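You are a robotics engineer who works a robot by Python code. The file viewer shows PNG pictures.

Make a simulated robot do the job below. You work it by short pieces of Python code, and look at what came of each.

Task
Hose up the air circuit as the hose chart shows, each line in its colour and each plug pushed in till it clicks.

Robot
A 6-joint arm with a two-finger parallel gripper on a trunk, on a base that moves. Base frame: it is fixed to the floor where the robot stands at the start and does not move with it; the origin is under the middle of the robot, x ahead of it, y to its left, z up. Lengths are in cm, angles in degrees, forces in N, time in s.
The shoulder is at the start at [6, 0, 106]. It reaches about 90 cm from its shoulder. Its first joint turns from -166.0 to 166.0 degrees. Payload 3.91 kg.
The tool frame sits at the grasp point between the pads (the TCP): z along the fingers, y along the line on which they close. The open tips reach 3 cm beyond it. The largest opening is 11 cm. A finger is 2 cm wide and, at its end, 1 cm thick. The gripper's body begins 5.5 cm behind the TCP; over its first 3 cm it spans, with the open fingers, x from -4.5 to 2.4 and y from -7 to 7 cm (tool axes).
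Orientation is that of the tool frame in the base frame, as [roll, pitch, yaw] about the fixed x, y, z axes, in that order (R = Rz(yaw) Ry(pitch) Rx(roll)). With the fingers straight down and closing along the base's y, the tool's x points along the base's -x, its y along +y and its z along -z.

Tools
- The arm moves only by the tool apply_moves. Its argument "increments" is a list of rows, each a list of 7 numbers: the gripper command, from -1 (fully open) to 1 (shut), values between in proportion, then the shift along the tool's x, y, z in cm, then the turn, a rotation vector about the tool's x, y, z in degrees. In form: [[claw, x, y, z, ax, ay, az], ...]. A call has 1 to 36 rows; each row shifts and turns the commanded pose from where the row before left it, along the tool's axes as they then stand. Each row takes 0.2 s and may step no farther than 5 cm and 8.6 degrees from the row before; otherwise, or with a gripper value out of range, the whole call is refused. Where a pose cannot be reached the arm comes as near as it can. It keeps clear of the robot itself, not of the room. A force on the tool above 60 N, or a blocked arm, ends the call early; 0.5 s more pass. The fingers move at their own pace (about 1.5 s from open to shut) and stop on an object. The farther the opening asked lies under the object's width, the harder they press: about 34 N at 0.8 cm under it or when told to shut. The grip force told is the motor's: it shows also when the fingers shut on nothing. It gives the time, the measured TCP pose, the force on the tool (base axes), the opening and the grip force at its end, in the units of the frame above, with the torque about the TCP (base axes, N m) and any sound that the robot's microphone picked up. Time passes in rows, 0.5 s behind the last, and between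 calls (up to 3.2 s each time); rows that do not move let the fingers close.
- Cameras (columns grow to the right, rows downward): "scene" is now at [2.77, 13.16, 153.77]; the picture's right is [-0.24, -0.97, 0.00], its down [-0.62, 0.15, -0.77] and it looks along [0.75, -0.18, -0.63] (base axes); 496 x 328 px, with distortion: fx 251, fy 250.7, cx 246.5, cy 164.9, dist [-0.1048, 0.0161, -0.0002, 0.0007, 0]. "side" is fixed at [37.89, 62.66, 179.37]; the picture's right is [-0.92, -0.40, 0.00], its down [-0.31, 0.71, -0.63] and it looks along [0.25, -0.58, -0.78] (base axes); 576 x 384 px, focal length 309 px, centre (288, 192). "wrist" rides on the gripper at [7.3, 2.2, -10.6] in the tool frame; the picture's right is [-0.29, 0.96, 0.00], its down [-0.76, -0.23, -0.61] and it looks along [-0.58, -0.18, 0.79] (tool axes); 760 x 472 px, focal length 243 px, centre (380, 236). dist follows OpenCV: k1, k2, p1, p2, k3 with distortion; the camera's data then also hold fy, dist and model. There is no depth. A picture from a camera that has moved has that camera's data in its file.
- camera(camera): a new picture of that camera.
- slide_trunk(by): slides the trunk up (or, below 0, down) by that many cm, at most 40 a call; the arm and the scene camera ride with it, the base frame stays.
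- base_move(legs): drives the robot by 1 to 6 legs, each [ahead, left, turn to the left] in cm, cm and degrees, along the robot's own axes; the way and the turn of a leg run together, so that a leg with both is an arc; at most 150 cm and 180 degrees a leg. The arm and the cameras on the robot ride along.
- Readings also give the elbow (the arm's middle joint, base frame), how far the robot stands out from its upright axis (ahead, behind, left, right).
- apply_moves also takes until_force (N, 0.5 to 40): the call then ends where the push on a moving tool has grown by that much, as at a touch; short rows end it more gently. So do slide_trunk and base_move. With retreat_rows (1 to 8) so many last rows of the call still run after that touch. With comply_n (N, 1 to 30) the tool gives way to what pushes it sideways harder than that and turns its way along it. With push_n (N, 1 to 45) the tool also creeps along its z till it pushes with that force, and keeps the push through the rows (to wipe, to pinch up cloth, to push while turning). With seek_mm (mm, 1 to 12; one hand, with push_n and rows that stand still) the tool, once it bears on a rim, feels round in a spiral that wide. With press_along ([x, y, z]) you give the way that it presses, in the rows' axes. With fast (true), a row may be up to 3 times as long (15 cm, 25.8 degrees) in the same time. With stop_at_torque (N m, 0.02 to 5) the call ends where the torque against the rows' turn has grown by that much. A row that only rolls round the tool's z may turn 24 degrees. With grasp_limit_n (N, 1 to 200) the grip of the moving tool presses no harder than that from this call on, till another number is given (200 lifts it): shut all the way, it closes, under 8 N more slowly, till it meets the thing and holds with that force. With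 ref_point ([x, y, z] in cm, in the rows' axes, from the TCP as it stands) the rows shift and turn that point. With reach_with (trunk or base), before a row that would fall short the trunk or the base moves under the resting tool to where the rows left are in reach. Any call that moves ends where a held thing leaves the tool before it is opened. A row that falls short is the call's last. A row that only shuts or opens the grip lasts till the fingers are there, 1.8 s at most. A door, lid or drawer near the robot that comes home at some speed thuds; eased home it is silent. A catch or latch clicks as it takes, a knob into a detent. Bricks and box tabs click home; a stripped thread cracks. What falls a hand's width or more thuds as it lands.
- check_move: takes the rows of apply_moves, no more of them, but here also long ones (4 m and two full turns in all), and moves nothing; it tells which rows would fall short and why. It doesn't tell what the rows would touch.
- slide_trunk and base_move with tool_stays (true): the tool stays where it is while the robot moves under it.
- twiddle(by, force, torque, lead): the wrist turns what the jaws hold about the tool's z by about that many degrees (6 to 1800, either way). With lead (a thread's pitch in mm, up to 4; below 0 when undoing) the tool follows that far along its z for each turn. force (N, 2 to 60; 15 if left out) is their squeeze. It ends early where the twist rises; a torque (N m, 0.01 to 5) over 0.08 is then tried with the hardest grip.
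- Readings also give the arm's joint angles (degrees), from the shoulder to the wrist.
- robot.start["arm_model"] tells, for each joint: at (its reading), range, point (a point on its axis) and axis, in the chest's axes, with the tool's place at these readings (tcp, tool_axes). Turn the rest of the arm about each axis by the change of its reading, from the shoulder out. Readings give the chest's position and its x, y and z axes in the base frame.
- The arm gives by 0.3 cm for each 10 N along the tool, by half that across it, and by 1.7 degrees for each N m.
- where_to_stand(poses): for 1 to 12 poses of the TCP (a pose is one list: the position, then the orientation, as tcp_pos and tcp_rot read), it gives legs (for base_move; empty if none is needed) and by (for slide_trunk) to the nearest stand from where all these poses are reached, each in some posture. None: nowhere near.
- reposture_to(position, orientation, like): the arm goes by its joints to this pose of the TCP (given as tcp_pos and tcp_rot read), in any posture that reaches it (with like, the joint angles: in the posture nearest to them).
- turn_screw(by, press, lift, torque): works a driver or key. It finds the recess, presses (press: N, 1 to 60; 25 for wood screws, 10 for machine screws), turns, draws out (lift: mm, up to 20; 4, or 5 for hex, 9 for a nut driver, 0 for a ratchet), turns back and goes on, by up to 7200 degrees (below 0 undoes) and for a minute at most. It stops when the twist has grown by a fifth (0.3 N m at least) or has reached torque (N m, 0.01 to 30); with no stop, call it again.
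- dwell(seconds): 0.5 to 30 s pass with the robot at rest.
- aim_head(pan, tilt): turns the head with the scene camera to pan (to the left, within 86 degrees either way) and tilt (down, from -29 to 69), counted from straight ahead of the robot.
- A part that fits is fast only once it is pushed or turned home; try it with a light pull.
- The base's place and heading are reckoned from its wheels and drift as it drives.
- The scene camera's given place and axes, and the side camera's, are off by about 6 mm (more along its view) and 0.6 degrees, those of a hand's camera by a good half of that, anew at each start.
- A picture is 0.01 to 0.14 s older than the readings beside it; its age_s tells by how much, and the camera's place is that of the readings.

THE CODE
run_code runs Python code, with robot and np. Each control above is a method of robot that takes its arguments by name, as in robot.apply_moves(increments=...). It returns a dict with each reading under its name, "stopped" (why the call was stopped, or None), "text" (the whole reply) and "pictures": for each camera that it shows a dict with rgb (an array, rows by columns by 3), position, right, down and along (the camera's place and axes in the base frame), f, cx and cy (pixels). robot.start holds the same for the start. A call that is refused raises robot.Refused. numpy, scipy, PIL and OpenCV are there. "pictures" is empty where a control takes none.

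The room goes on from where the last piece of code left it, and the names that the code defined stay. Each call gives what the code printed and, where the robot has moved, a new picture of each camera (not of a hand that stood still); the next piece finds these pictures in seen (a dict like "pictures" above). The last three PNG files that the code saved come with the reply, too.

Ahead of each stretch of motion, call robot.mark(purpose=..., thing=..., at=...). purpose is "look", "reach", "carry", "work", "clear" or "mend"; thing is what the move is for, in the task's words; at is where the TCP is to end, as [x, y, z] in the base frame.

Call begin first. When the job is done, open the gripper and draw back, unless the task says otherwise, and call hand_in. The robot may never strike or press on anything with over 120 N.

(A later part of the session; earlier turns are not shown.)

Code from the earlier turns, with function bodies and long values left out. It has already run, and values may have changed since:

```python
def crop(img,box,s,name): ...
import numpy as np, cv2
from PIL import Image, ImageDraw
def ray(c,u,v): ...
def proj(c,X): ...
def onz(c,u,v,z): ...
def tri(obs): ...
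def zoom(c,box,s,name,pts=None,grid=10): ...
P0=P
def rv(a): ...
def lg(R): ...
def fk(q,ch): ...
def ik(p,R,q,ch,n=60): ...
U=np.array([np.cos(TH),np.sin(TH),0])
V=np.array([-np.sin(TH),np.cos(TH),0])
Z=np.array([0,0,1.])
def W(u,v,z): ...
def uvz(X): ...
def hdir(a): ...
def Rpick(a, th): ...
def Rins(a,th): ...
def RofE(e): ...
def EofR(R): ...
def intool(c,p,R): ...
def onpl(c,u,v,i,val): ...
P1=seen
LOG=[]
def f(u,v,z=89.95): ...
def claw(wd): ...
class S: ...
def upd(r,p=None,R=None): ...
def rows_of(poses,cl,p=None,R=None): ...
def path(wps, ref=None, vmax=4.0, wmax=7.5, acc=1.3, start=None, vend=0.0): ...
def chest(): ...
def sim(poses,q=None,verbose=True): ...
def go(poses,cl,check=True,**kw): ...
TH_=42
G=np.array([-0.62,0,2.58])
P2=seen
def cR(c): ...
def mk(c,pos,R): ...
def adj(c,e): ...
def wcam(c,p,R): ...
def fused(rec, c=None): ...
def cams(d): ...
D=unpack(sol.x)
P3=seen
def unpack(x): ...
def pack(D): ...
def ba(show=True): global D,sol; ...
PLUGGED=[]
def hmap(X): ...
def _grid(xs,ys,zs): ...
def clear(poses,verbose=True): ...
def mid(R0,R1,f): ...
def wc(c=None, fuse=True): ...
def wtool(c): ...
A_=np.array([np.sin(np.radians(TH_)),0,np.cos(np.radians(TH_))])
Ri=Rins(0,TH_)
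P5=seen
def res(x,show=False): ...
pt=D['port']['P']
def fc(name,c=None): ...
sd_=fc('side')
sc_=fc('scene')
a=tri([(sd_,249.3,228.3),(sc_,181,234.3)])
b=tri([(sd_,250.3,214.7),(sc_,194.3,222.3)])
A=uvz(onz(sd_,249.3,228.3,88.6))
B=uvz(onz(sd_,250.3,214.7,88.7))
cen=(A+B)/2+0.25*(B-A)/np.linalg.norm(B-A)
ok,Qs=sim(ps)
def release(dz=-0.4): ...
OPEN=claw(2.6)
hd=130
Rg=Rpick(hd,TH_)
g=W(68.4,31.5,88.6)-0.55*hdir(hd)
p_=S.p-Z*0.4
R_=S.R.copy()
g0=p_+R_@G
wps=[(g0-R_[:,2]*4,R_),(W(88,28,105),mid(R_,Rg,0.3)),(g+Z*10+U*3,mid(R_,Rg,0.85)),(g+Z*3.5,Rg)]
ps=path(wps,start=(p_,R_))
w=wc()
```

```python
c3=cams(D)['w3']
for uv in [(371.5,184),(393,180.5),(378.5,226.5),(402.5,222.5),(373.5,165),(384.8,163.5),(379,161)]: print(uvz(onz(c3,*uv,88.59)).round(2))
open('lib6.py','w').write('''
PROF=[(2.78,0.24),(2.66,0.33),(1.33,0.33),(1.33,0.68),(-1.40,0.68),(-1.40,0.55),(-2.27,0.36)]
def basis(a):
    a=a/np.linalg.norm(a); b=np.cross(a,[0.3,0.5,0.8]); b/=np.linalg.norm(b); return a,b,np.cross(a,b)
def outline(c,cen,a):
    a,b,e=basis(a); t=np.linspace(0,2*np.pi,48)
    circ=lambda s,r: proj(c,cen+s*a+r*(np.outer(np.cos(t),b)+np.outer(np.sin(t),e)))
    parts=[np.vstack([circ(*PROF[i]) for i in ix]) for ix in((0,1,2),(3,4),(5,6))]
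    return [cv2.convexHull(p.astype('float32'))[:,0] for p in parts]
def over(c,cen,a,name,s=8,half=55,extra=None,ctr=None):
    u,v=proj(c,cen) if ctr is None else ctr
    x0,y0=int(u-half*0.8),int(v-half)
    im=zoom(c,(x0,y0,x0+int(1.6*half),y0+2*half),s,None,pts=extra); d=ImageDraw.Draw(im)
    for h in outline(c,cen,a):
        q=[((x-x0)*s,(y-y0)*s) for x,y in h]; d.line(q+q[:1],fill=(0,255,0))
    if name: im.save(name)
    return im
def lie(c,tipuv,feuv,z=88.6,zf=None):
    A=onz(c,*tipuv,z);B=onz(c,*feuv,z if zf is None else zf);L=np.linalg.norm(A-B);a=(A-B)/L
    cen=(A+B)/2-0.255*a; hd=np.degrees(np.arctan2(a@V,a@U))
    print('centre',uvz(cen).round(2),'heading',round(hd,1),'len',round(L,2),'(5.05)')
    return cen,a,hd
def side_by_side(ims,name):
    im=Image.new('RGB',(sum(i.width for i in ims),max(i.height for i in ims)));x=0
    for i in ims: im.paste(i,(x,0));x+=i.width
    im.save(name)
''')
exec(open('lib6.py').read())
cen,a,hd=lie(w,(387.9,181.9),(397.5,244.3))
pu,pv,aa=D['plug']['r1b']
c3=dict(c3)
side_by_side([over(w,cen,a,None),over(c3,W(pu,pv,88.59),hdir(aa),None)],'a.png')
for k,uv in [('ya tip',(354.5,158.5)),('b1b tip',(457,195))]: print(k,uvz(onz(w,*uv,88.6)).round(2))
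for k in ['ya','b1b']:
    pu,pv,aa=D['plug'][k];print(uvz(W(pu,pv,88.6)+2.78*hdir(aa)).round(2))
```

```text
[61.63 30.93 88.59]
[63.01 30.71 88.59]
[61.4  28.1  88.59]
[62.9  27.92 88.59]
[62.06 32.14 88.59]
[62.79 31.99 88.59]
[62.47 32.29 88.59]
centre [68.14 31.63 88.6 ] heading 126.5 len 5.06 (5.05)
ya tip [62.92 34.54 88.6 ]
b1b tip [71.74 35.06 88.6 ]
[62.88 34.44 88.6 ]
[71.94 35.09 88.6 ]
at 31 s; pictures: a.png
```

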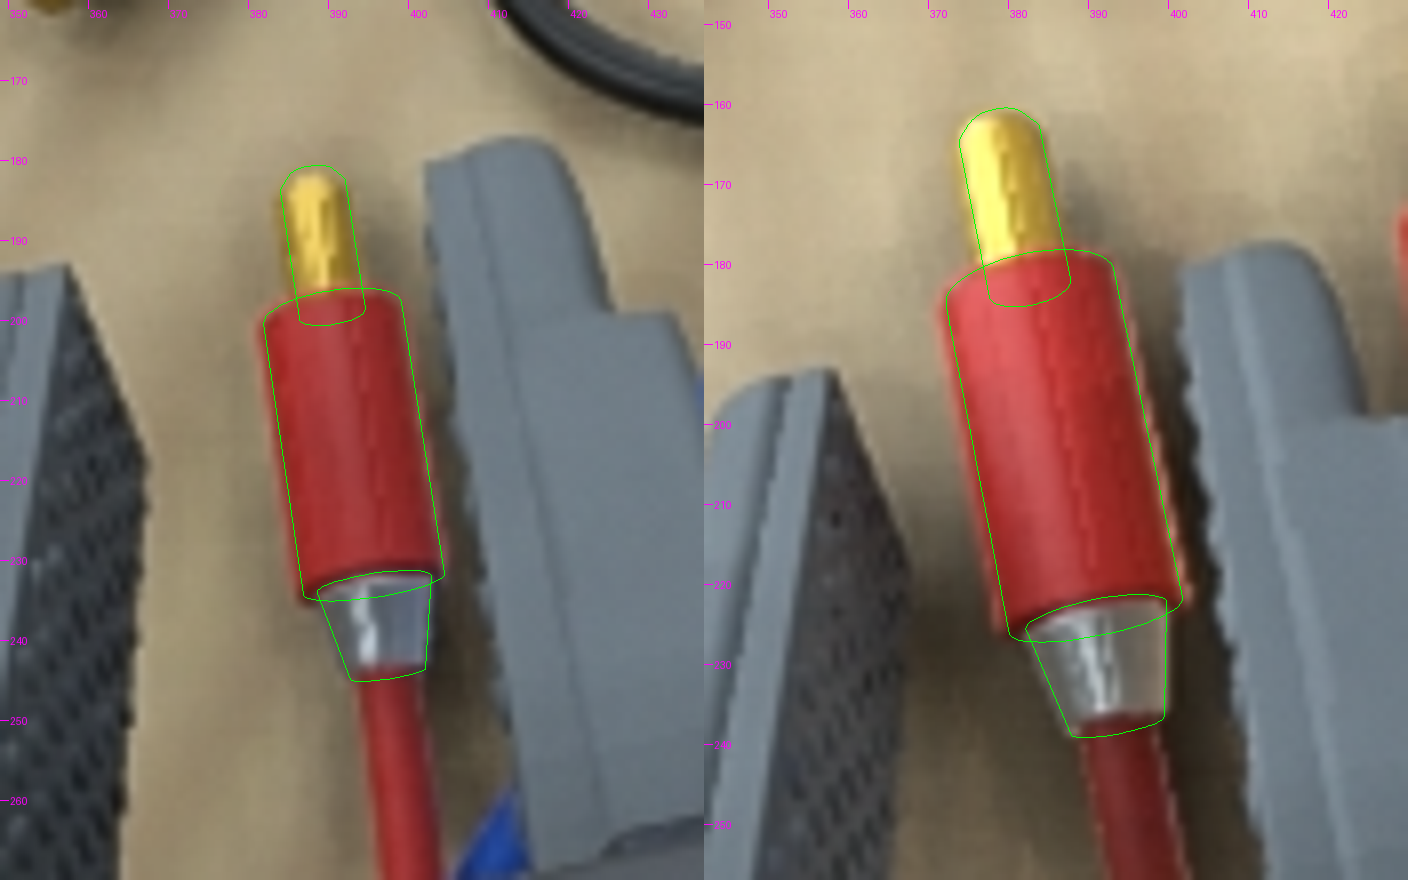

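```python
PROF=[(2.76,0.24),(2.64,0.34),(1.33,0.34),(1.33,0.71),(-1.40,0.71),(-1.40,0.55),(-2.27,0.36)]
BACK=0.58; ZG=88.52
def grasp(cen,hd,cam,thing,zg=ZG,Rg=None,back=None):
    pf,Rf=fused(LOG[-1],cam['raw'])
    Rg=Rpick(hd,TH_) if Rg is None else Rg
    g=cen-(BACK if back is None else back)*hdir(hd); off=(S.p+S.R@G)-(pf+Rf@G); off[2]=0
    g=g+off*0.7; g[2]=zg
    h=(S.p+S.R@G)[2]-zg
    ps=path([(g+Z*h*0.45,Rg),(g,Rg)],vmax=2.0,acc=0.9,wmax=6)
    clear(ps)
    robot.mark(purpose="reach",thing=thing,at=list(ps[-1][0]))
    ps=ps+[ps[-1],ps[-1]]
    r=go(ps,[OPEN]*(len(ps)-1)+[1.0])
    return r
def wc(c=None):
    c=robot.camera(camera='wrist')['pictures']['wrist'] if c is None else c
    d=adj(wcam(c,*fused(LOG[-1],c)),D['wrist']); d['raw']=c
    return d
w=wc()
r=grasp(cen,hd,w,"red hose, second plug")
wg=wc()
side_by_side([over(wtool(wg),G+BACK*A_,A_,None)],'a.png')
assert 1.2<r['gripper_width']<1.5
Ri=Rins(10,TH_); pt=D['port']['OUT']; g0=S.p+S.R@G
wps=[(g0+Z*6+U*0.5,mid(S.R,Ri,0.1)),(W(80,39,108),mid(S.R,Ri,0.55)),(W(95,44,110),mid(S.R,Ri,0.95)),(W(pt[0],pt[1],pt[2]+0.2+3.35+1.2),Ri)]
ps=path(wps);clear(ps)
robot.mark(purpose="carry",thing="red hose plug to AIR UNIT OUT",at=list(ps[-1][0]))
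r=go(ps,1.0)
w=wc()
side_by_side([over(wtool(wg),G+BACK*A_,A_,None),over(wtool(w),G+BACK*A_,A_,None,ctr=(380,185),extra=proj(w,W(*pt)))],'a.png')
```

```text
clear [('body', 3.5, 3), ('cam', 13.7, 3), ('fing', -0.6, 3)]
sim n 6 ok True min [-6. 46. 71. 39. 88. 47.] max [-6. 48. 75. 40. 94. 48.] step [0. 1. 2. 1. 3. 1.] end [-6. 48. 75. 40. 88. 47.]
#12 t32.4 tcp(uvz) [69.37 29.92 90.92] err [-0.11 -0.01  0.21] [-0.   0.1  0.1] F [-0.4 -0.1  0.3] T [ 0.02  0.03 -0.05] w 1.35 33.9 q [-5.6 47.2 75.2 40.  87.7 46.8] chestz 98.26 stop: None ['mean force: [0.23, 0.09, -0.03]', "joints allow a turn about the tool's z of: [120.0, -210.0]"]
clear [('body', 4.5, 0), ('cam', 8.7, 19), ('fing', 0.2, 0)]
sim n 20 ok True min [-29.  35.  20. -14.  52.  21.] max [-6. 62. 75. 40. 91. 48.] step [3. 5. 6. 4. 6. 4.] end [-26.  62.  25. -14.  52.  21.]
#13 t36.0 tcp(uvz) [ 89.32  41.36 110.22] err [0. 0. 0.] [0. 0. 0.] F [-0.2 -0.   0. ] T [ 0.    0.02 -0.05] w 0.0 24.0 q [-28.   50.   27.7 -11.8  76.2  27.8] chestz 98.29 stop: stopped in row 16: the force on the tool passed its limit at 64 N (the readings are from after the stop); the commanded pose is now the measured one ["joints allow a turn about the tool's z of: [140.0, -200.0]", 'heard: thud', 'stops so far: 1, the hardest at 64 N', 'stopped in row 16: the force on the tool passed its limit at 64 N (the readings are from after the stop); the commanded pose is now the measured one']
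at 36 s; hardest force stop 64 N; pictures: scene, wrist, side, a.png
```

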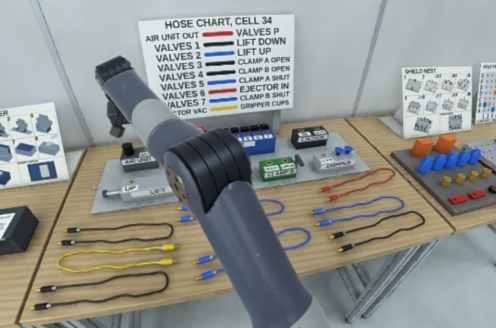

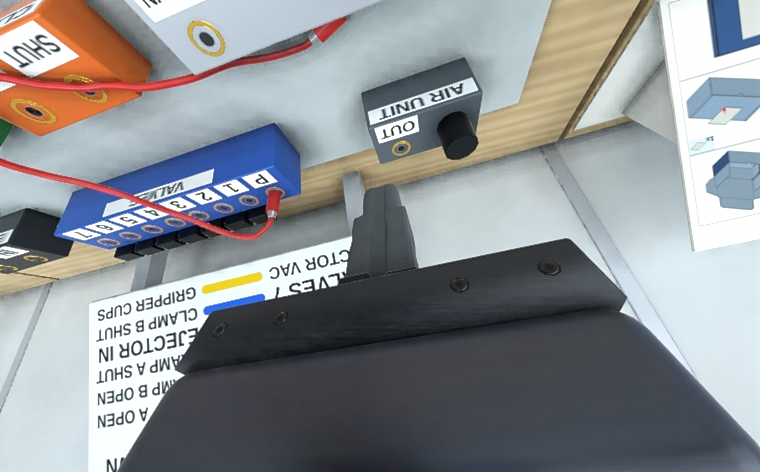

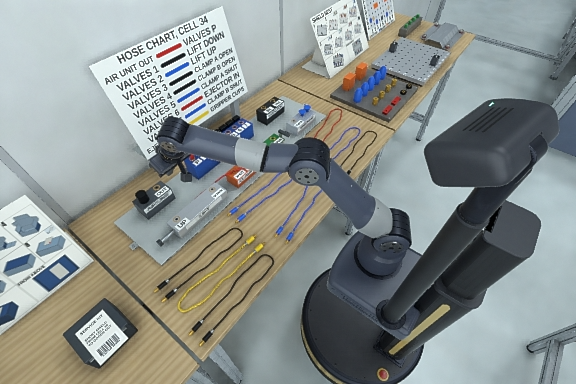

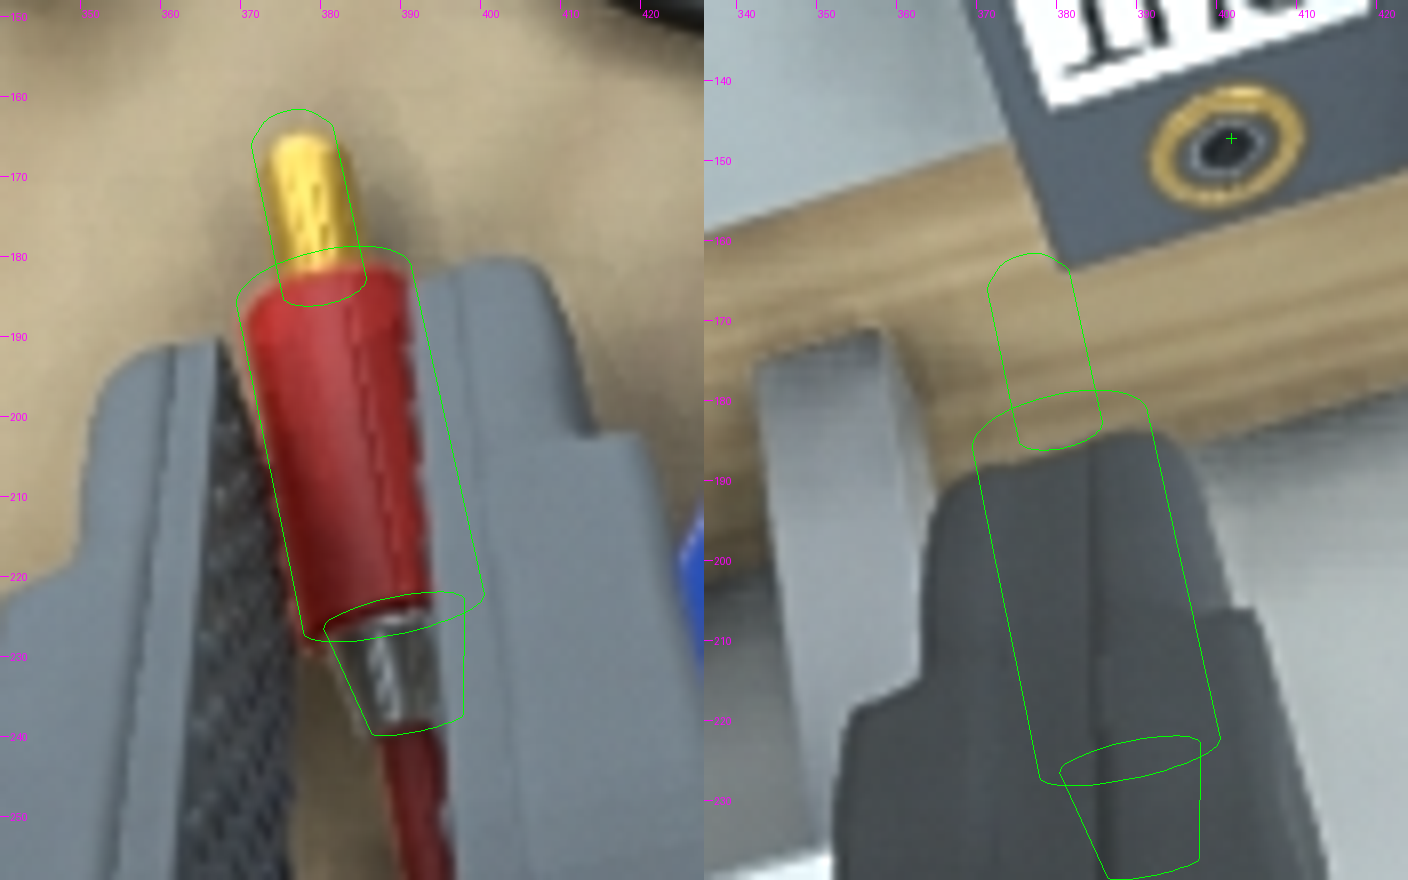

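```python
P13=seen
zoom(w,(0,0,380,260),3.5,'a.png',grid=20)
zoom(seen['side'],(160,130,300,240),9,'b.png')
zoom(seen['scene'],(200,120,320,200),9,'c.png')
```

```text
at 36 s; pictures: a.png, b.png, c.png
```

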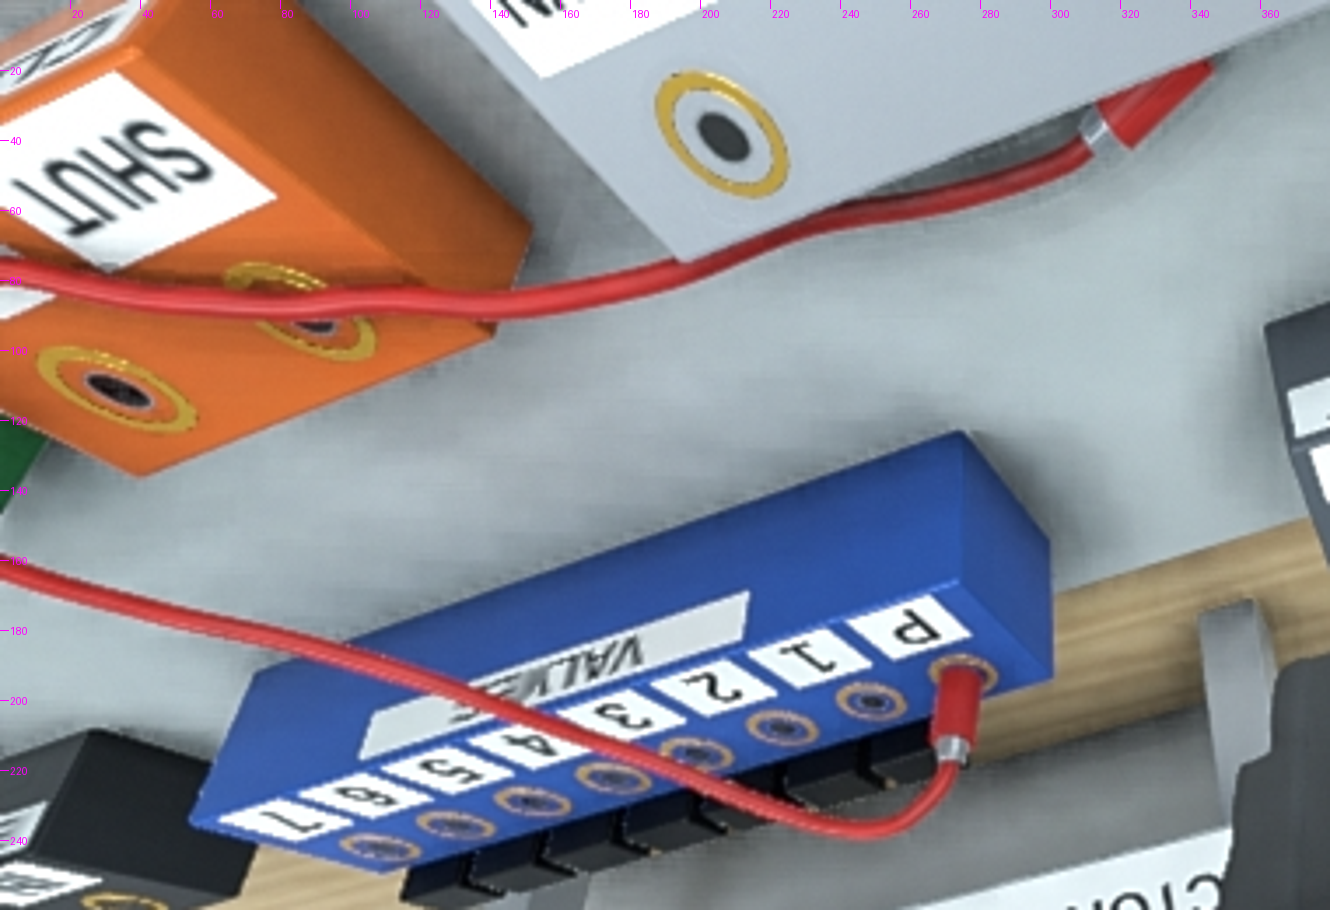

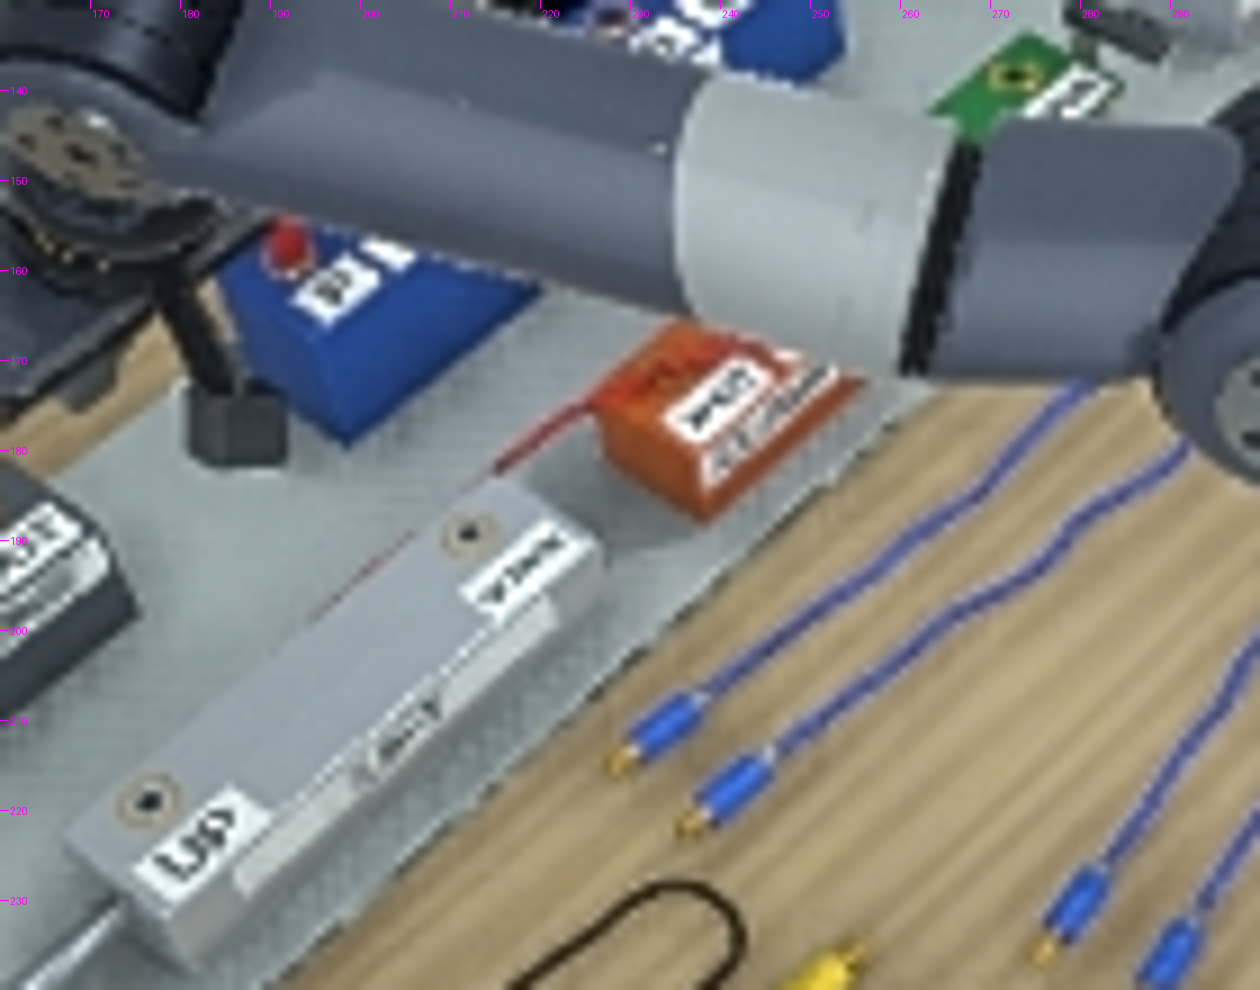

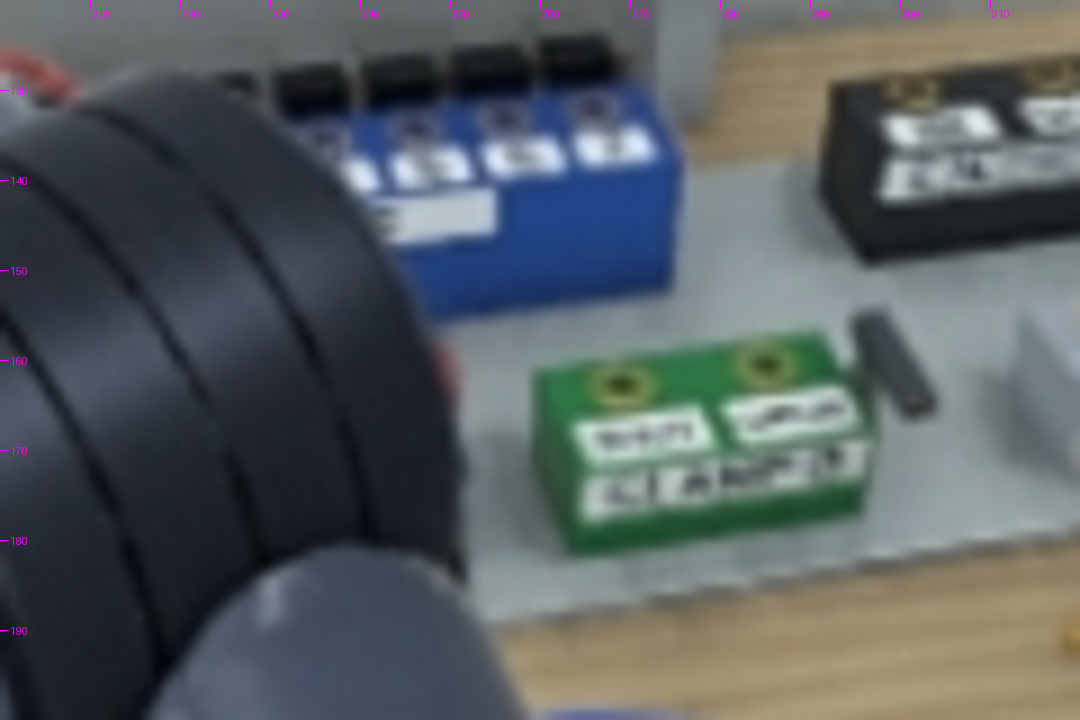

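```python
for uv in [(311,40),(318.5,35),(346,18)]: print('plug',uvz(onz(w,*uv,89.3)).round(2))
for uv in [(194,74),(380,0),(128,0)]: print('lift edge',uvz(onz(w,*uv,93.3)).round(2))
for uv in [(141,96),(41,135),(38,12)]: print('clampA top',uvz(onz(w,*uv,93.3)).round(2))
for uv in [(152,66)]: print('clampA foot',uvz(tri([(w,*uv),(w,*uv)])[0]).round(2) if False else uvz(onz(w,*uv,88.6)).round(2))
for uv in [(275,123),(299,154)]: print('valve foot',uvz(onz(w,*uv,88.6)).round(2))
C=cams(D)
for n,(a,b) in {'A arm back':((246,161.5),(251.5,153.8)),'A arm front':((249.7,171.5),(261.5,158.8)),'B arm back':((296,155.3),(279.5,130.5)),'B arm front':((301.5,164),(288.8,134.5))}.items():
    X,e=tri([(C['sc1'],*a),(C['sd'],*b)]);print(n,uvz(X).round(2),e)
side_by_side([zoom(P0['side'],(235,120,300,185),10,None),zoom(P1['scene'],(230,145,310,195),10,None)],'a.png')
zoom(P5['side'],(225,140,285,200),12,'b.png')
```

```text
plug [89.86 37.88 89.3 ]
plug [89.72 38.71 89.3 ]
plug [89.31 41.54 89.3 ]
lift edge [87.3  28.65 93.3 ]
lift edge [87.36 44.44 93.3 ]
lift edge [82.54 28.87 93.3 ]
clampA top [87.34 23.3  93.3 ]
clampA top [87.25 12.21 93.3 ]
clampA top [81.45 23.41 93.3 ]
clampA foot [87.51 22.92 88.6 ]
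valve foot [96.79 29.36 88.6 ]
valve foot [102.46  29.32  88.6 ]
A arm back [84.65 11.41 95.65] [0.11, 0.11]
A arm front [79.67 11.35 95.78] [0.01, 0.01]
B arm back [84.49 -5.64 95.54] [0.01, 0.01]
B arm front [79.71 -5.63 95.75] [0.11, 0.11]
at 36 s; pictures: a.png, b.png
```

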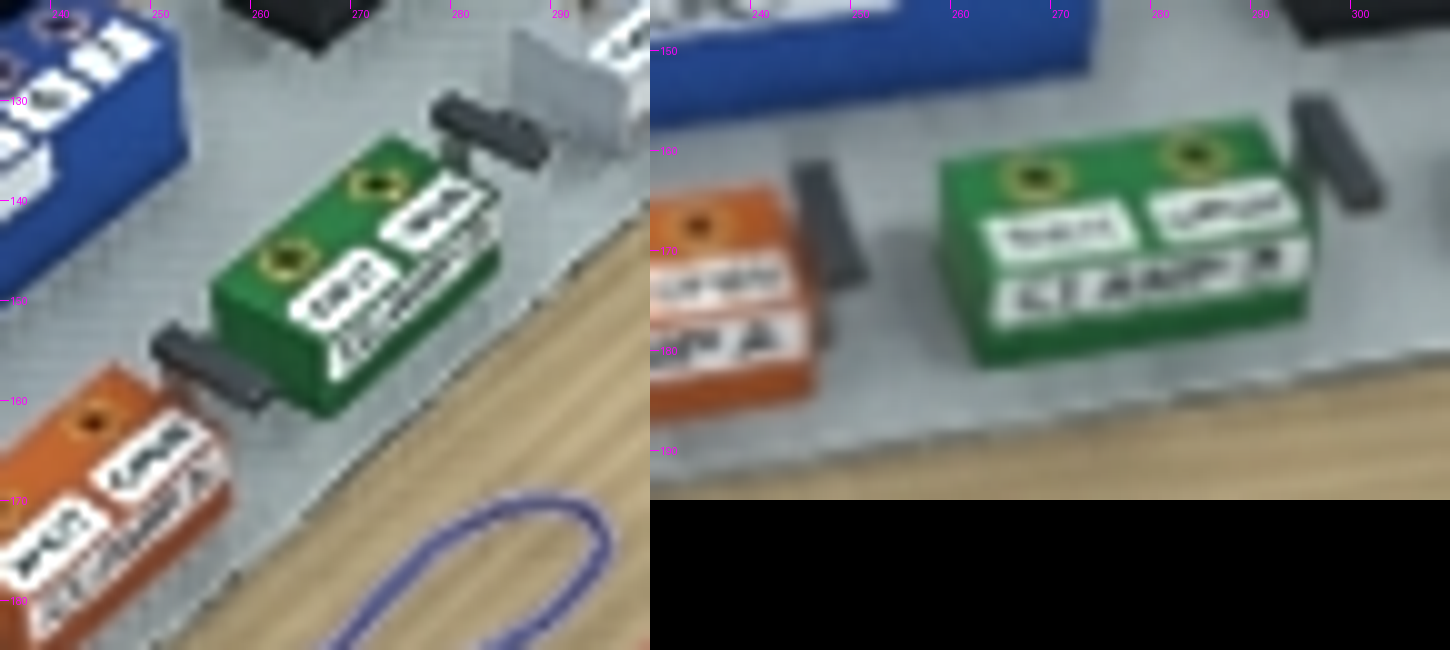

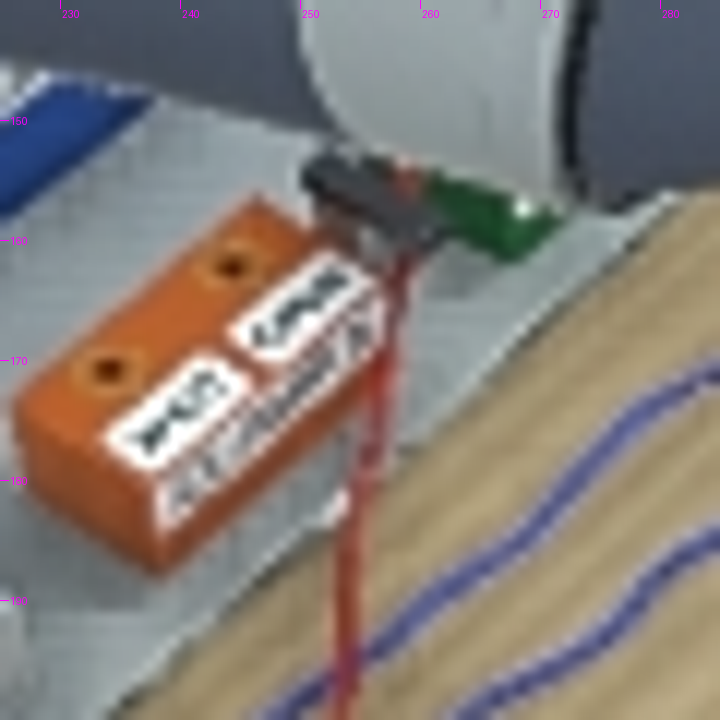

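```python
ct=wtool(w)
for uv in [(401.3,180.2),(417,178.5),(420.5,185),(424.5,199),(432,199.5),(443,229),(454,259)]: print('+',onpl(ct,*uv,0,0.97).round(2))
for uv in [(358.3,192.8),(344,199),(338.7,220.5),(329,225.5),(313,283)]: print('-',onpl(ct,*uv,0,0.97).round(2))
s11=LOG[11]
zoom(P2['side'],(255,140,335,225),12,'a.png')
zoom(P3['scene'],(180,165,280,260),10,'b.png')
zoom(w,(290,0,370,60),12,'c.png')
```

```text
+ [0.97 1.36 3.06]
+ [0.97 2.26 2.73]
+ [0.97 2.34 1.85]
+ [0.97 2.33 0.32]
+ [0.97 2.67 0.1 ]
+ [ 0.97  2.7  -2.31]
+ [ 0.97  2.71 -4.08]
- [ 0.97 -1.32  2.97]
- [ 0.97 -2.21  2.67]
- [ 0.97 -2.23  0.39]
- [ 0.97 -2.75  0.15]
- [ 0.97 -2.75 -3.77]
at 36 s; pictures: a.png, b.png, c.png
```

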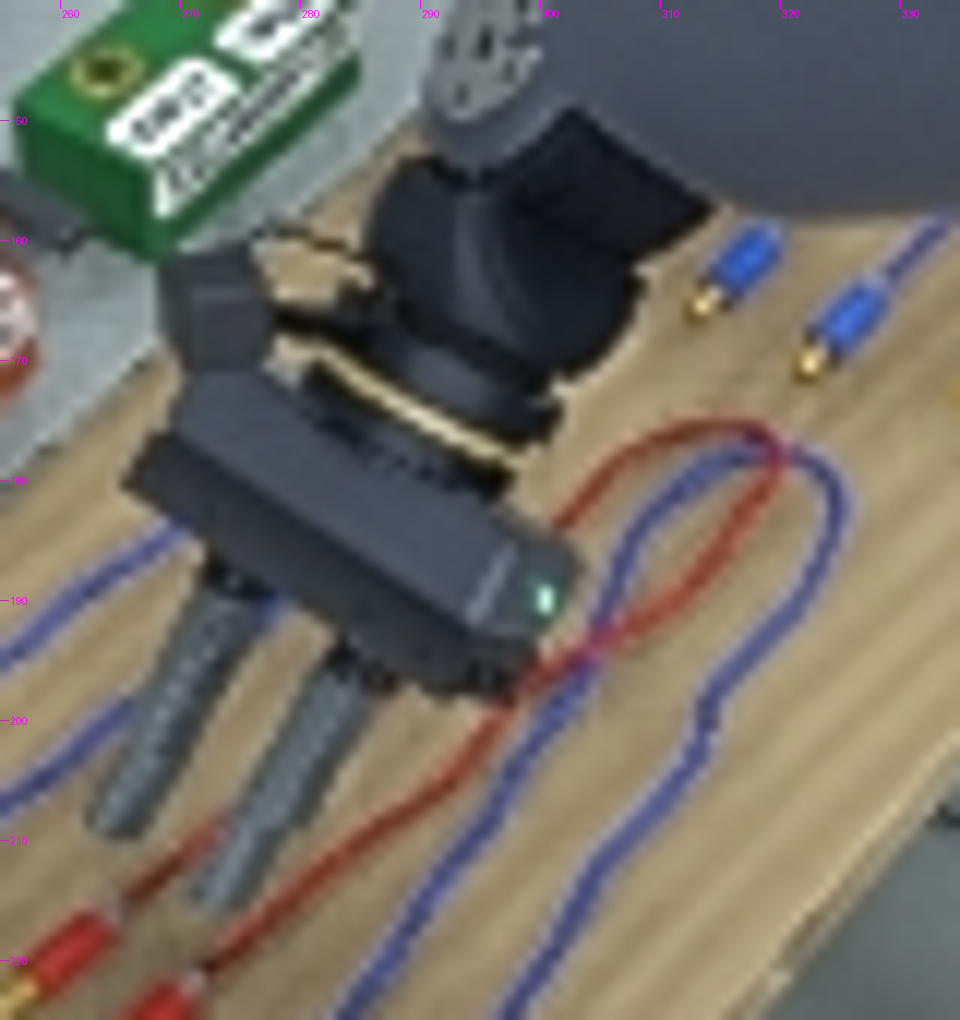

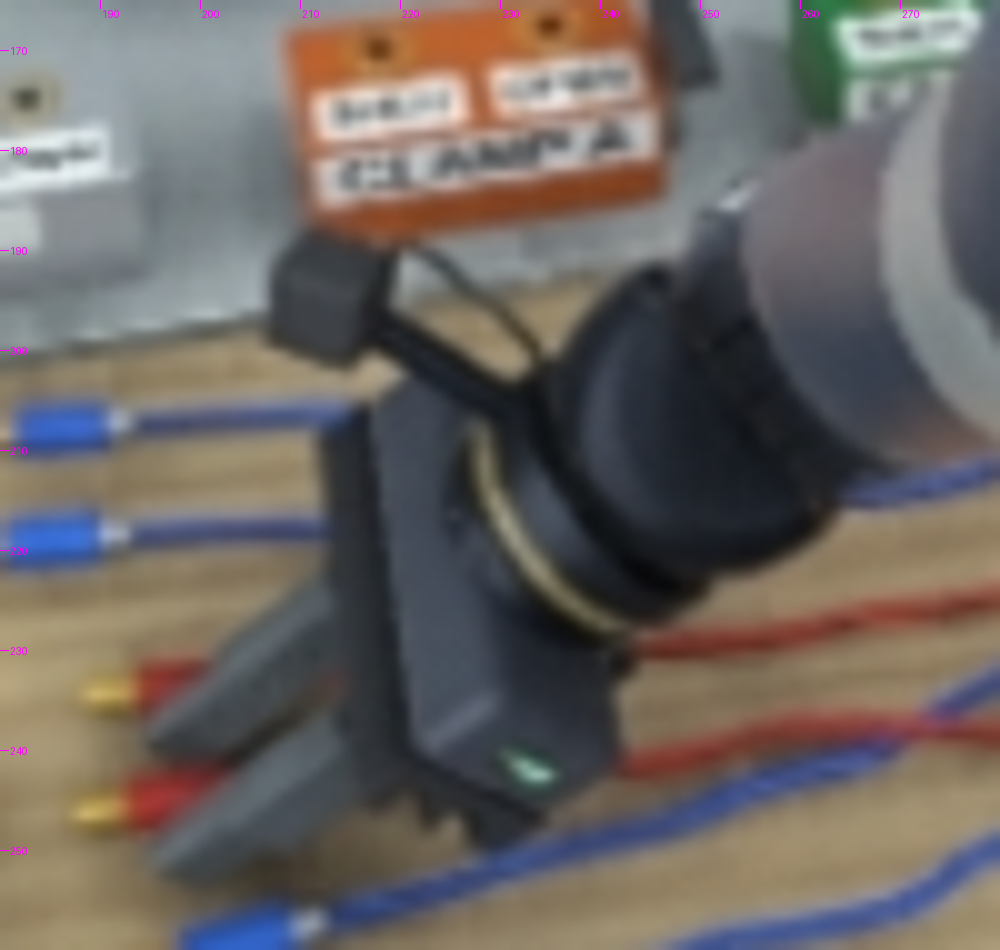

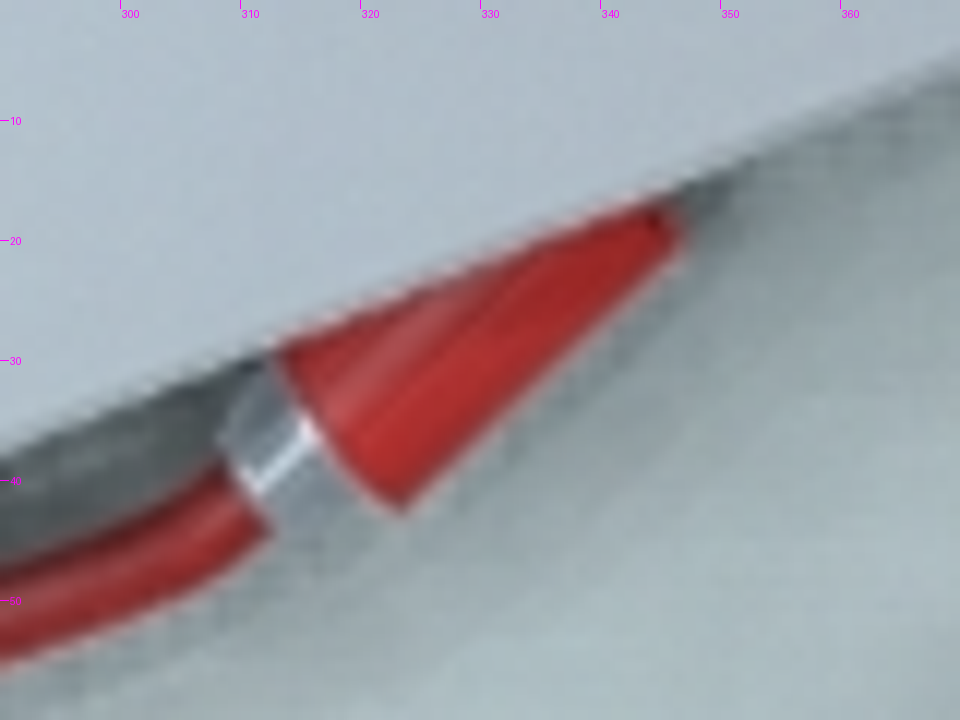

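```python
def curve3(c1,pl1,c2,pts2):
    pl1=np.array(pl1,float); t=np.linspace(0,len(pl1)-1,400); dense=np.stack([np.interp(t,np.arange(len(pl1)),pl1[:,j]) for j in range(2)],1)
    out=[]
    for uv in pts2:
        best=min(((tri([(c1,*p),(c2,*uv)]),p) for p in dense[::2]),key=lambda x:np.linalg.norm(np.cross(x[0][0]-ray(c2,*uv)[0],ray(c2,*uv)[1])))
        out.append(best[0][0]); print(uv,uvz(best[0][0]).round(2),best[0][1],best[1].round())
    return out
sd_=fc('side',P13['side'])
pl=[(0,77),(30,84),(60,86.5),(90,85.5),(120,86.5),(145,87),(170,84),(194,78),(215,69.5),(235,62.5),(260,58.5),(285,53.5),(300,48.5),(310,41.5)]
_=curve3(w,pl,sd_,[(247,171),(242,167.8),(232,171),(225,175),(220,178.5),(215.5,182),(205,189.3),(200,193.7),(195,198)])
A=onz(w,323.5,43,89.3);B=onz(w,347.3,20,89.3);print(uvz(A),uvz(B),np.linalg.norm(A-B),np.degrees(np.arctan2((B-A)@V,(B-A)@U)))
for uv in pl[7:]: print(uv,uvz(onz(w,*uv,88.9)).round(2),uvz(onz(w,*uv,90)).round(2))
```

```text
(247, 171) [90.06 10.25 81.17] [0.01, 0.01] [104.  86.]
(242, 167.8) [84.51 17.37 92.85] [0.0, 0.0] [41. 85.]
(232, 171) [84.85 22.04 94.9 ] [0.0, 0.0] [84. 86.]
(225, 175) [87.   23.94 92.93] [0.0, 0.0] [144.  87.]
(220, 178.5) [87.82 25.9  92.2 ] [0.01, 0.01] [175.  83.]
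(215.5, 182) [88.15 27.97 91.87] [0.0, 0.0] [199.  76.]
(205, 189.3) [88.14 33.05 92.57] [0.02, 0.02] [249.  60.]
(200, 193.7) [89.14 34.93 91.17] [0.0, 0.0] [277.  55.]
(195, 198) [89.45 37.2  90.72] [0.01, 0.01] [303.  47.]
[90.43817815 38.85543573 89.3       ] [89.47409371 41.59382453 89.3       ] 2.9031417443757896 109.39526278295057
(194, 78) [89.42 25.55 88.9 ] [88.95 26.26 90.  ]
(215, 69.5) [89.41 27.97 88.9 ] [88.94 28.58 90.  ]
(235, 62.5) [89.48 30.14 88.9 ] [89.01 30.66 90.  ]
(260, 58.5) [89.92 32.52 88.9 ] [89.43 32.94 90.  ]
(285, 53.5) [90.28 34.95 88.9 ] [89.78 35.28 90.  ]
(300, 48.5) [90.35 36.5  88.9 ] [89.84 36.76 90.  ]
(310, 41.5) [90.12 37.66 88.9 ] [89.63 37.88 90.  ]
at 36 s; pictures: none, as the robot has not moved
```

```python
Rh=Rpick(88,75); GH=np.array([0,0,2.5])
ps=path([(W(89.6,33.5,97.5),Rh)],ref=GH);clear(ps);ok,Qs=sim(ps)
robot.mark(purpose="mend",thing="red hose, fallen behind LIFT",at=list(ps[-1][0]))
r=go(ps,claw(1.6))
w=wc();zoom(w,(250,110,520,290),5,'a.png')
zoom(robot.camera(camera='side')['pictures']['side'],(160,120,300,230),9,'b.png')
```

```text
clear [('body', 11.5, 16), ('cam', 19.1, 12), ('fing', 3.4, 16)]
sim n 17 ok True min [-28.  50.  16. -12.  76.  28.] max [-13.  61.  28.  14.  95. 107.] step [1. 1. 2. 2. 3. 6.] end [-13.  61.  23.  14.  92. 107.]
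sim n 17 ok True min [-28.  50.  16. -12.  76.  28.] max [-13.  61.  28.  14.  95. 107.] step [1. 1. 2. 2. 3. 6.] end [-13.  61.  23.  14.  92. 107.]
#14 t39.8 tcp(uvz) [89.51 32.61 99.74] err [-0.06 -0.24 -0.17] [-0.  -0.2 -0.6] F [-0.4 -0.6 -0.4] T [-0.05  0.03 -0.02] w 1.61 0.1 q [-13.3  60.2  23.6  14.5  91.7 107.1] chestz 98.26 stop: None ["joints allow a turn about the tool's z of: [60.0, -280.0]", 'stops so far: 1, the hardest at 64 N']
at 40 s; pictures: scene, wrist, side, a.png, b.png
```

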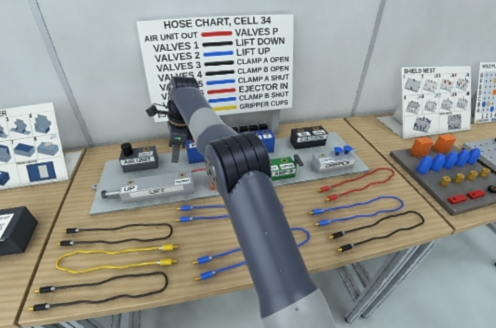

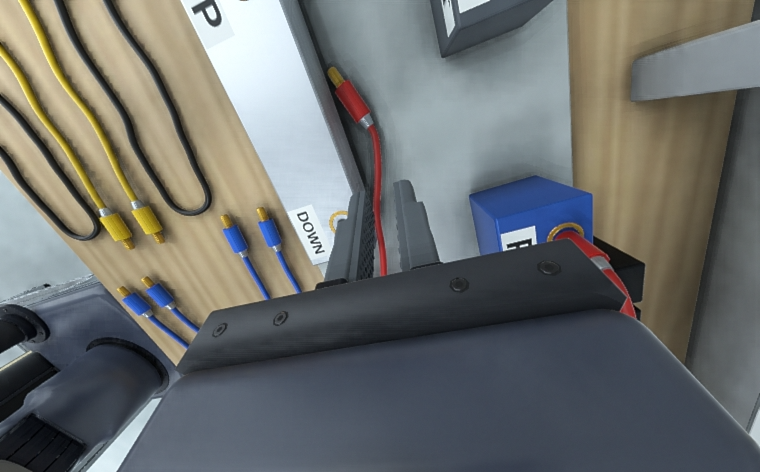

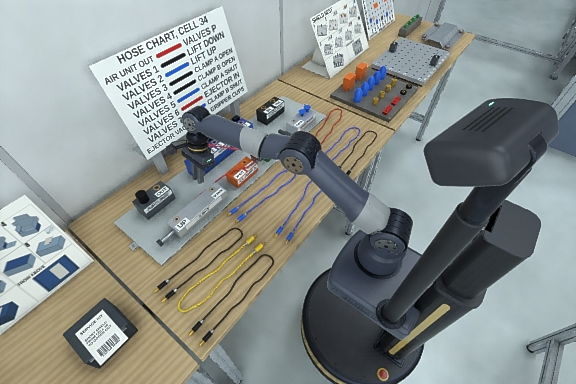

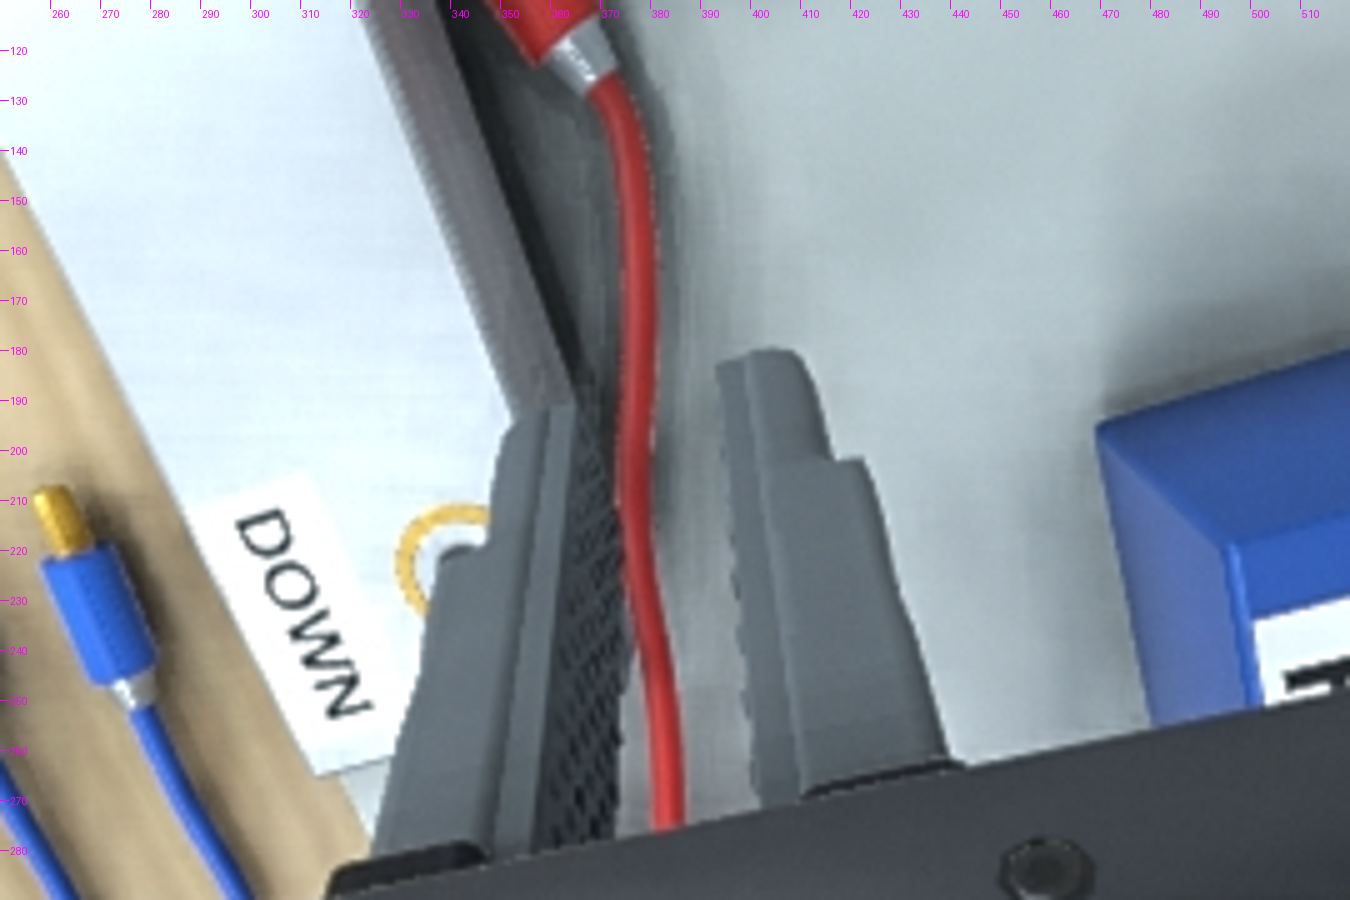

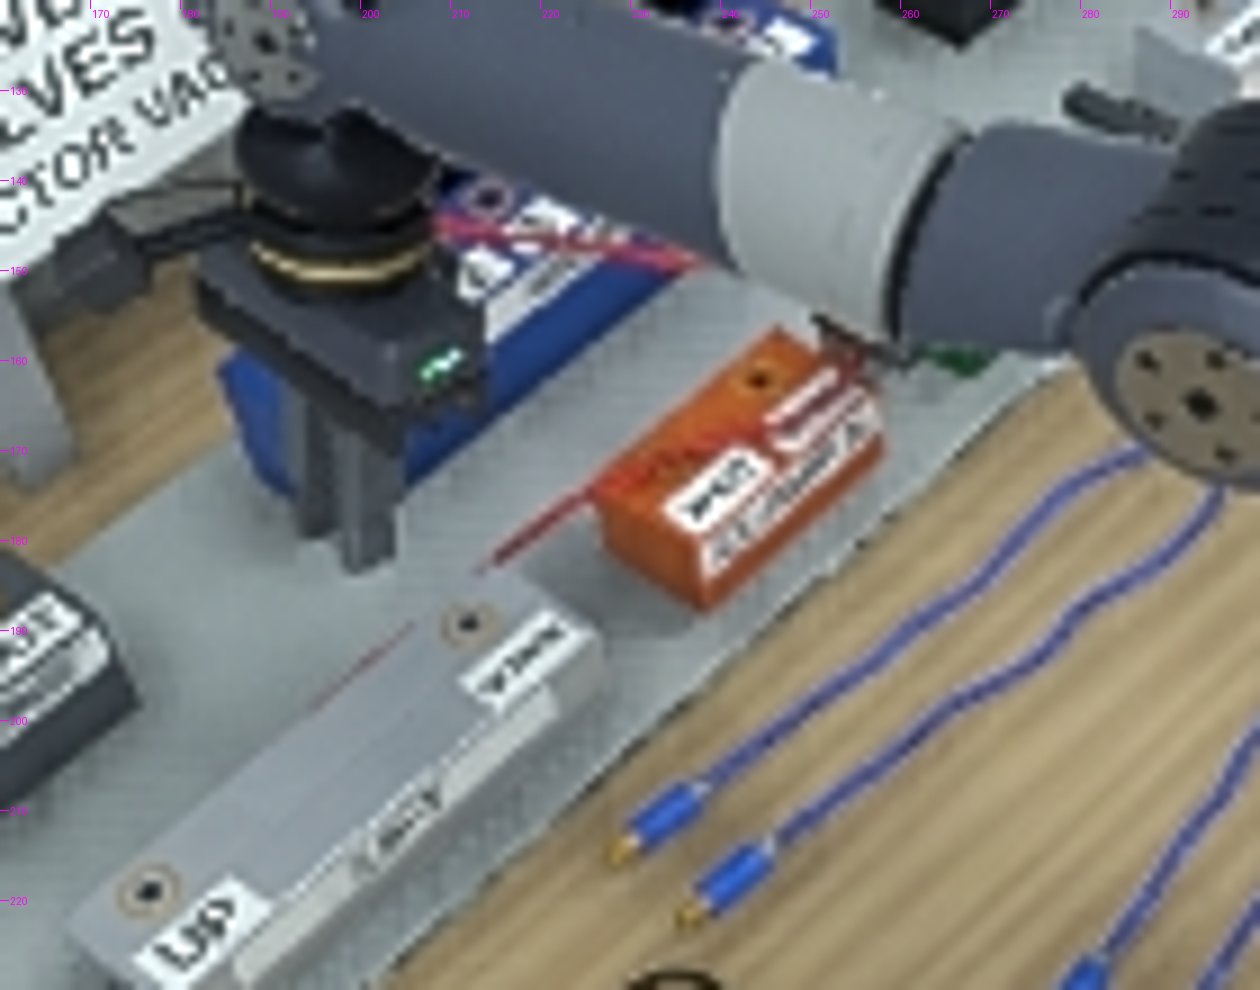

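```python
w13=adj(wcam(P13['wrist'],*fused(LOG[13],P13['wrist'])),D['wrist'])
_=curve3(w13,pl,w,[(370.3,127),(375,138),(377.3,150),(378,165),(377.8,180),(376.8,205),(378,225),(381.5,245),(383.7,270)])
print('lift top edge',uvz(onz(w,323,110,93.3)).round(2),uvz(onz(w,352.5,193,93.3)).round(2))
print('lift foot',uvz(onz(w,337,110,88.6)).round(2),uvz(onz(w,364,189,88.6)).round(2))
cen,a,hd=lie(w,(331.5,68),(370.3,127),z=89.3)
side_by_side([over(w,cen,a,None)],'a.png')
```

```text
(370.3, 127) [89.6  37.84 90.06] [0.01, 0.01] [310.  42.]
(375, 138) [89.7  36.91 90.3 ] [0.01, 0.01] [301.  48.]
(377.3, 150) [89.6  36.   90.45] [0.0, 0.0] [291.  51.]
(378, 165) [89.3  34.85 90.85] [0.03, 0.03] [277.  55.]
(377.8, 180) [88.95 33.78 91.22] [0.0, 0.0] [264.  58.]
(376.8, 205) [88.28 31.95 91.89] [0.0, 0.0] [240.  62.]
(378, 225) [87.9  30.39 92.5 ] [0.03, 0.03] [219.  68.]
(381.5, 245) [87.7  28.77 92.95] [0.01, 0.01] [200.  75.]
(383.7, 270) [87.24 26.72 93.56] [0.01, 0.01] [173.  83.]
lift top edge [87.21 39.72 93.3 ] [87.05 33.76 93.3 ]
lift foot [87.2  40.06 88.6 ] [87.06 32.99 88.6 ]
centre [88.87 40.08 89.3 ] heading 106.5 len 5.14 (5.05)
at 40 s; pictures: a.png
```

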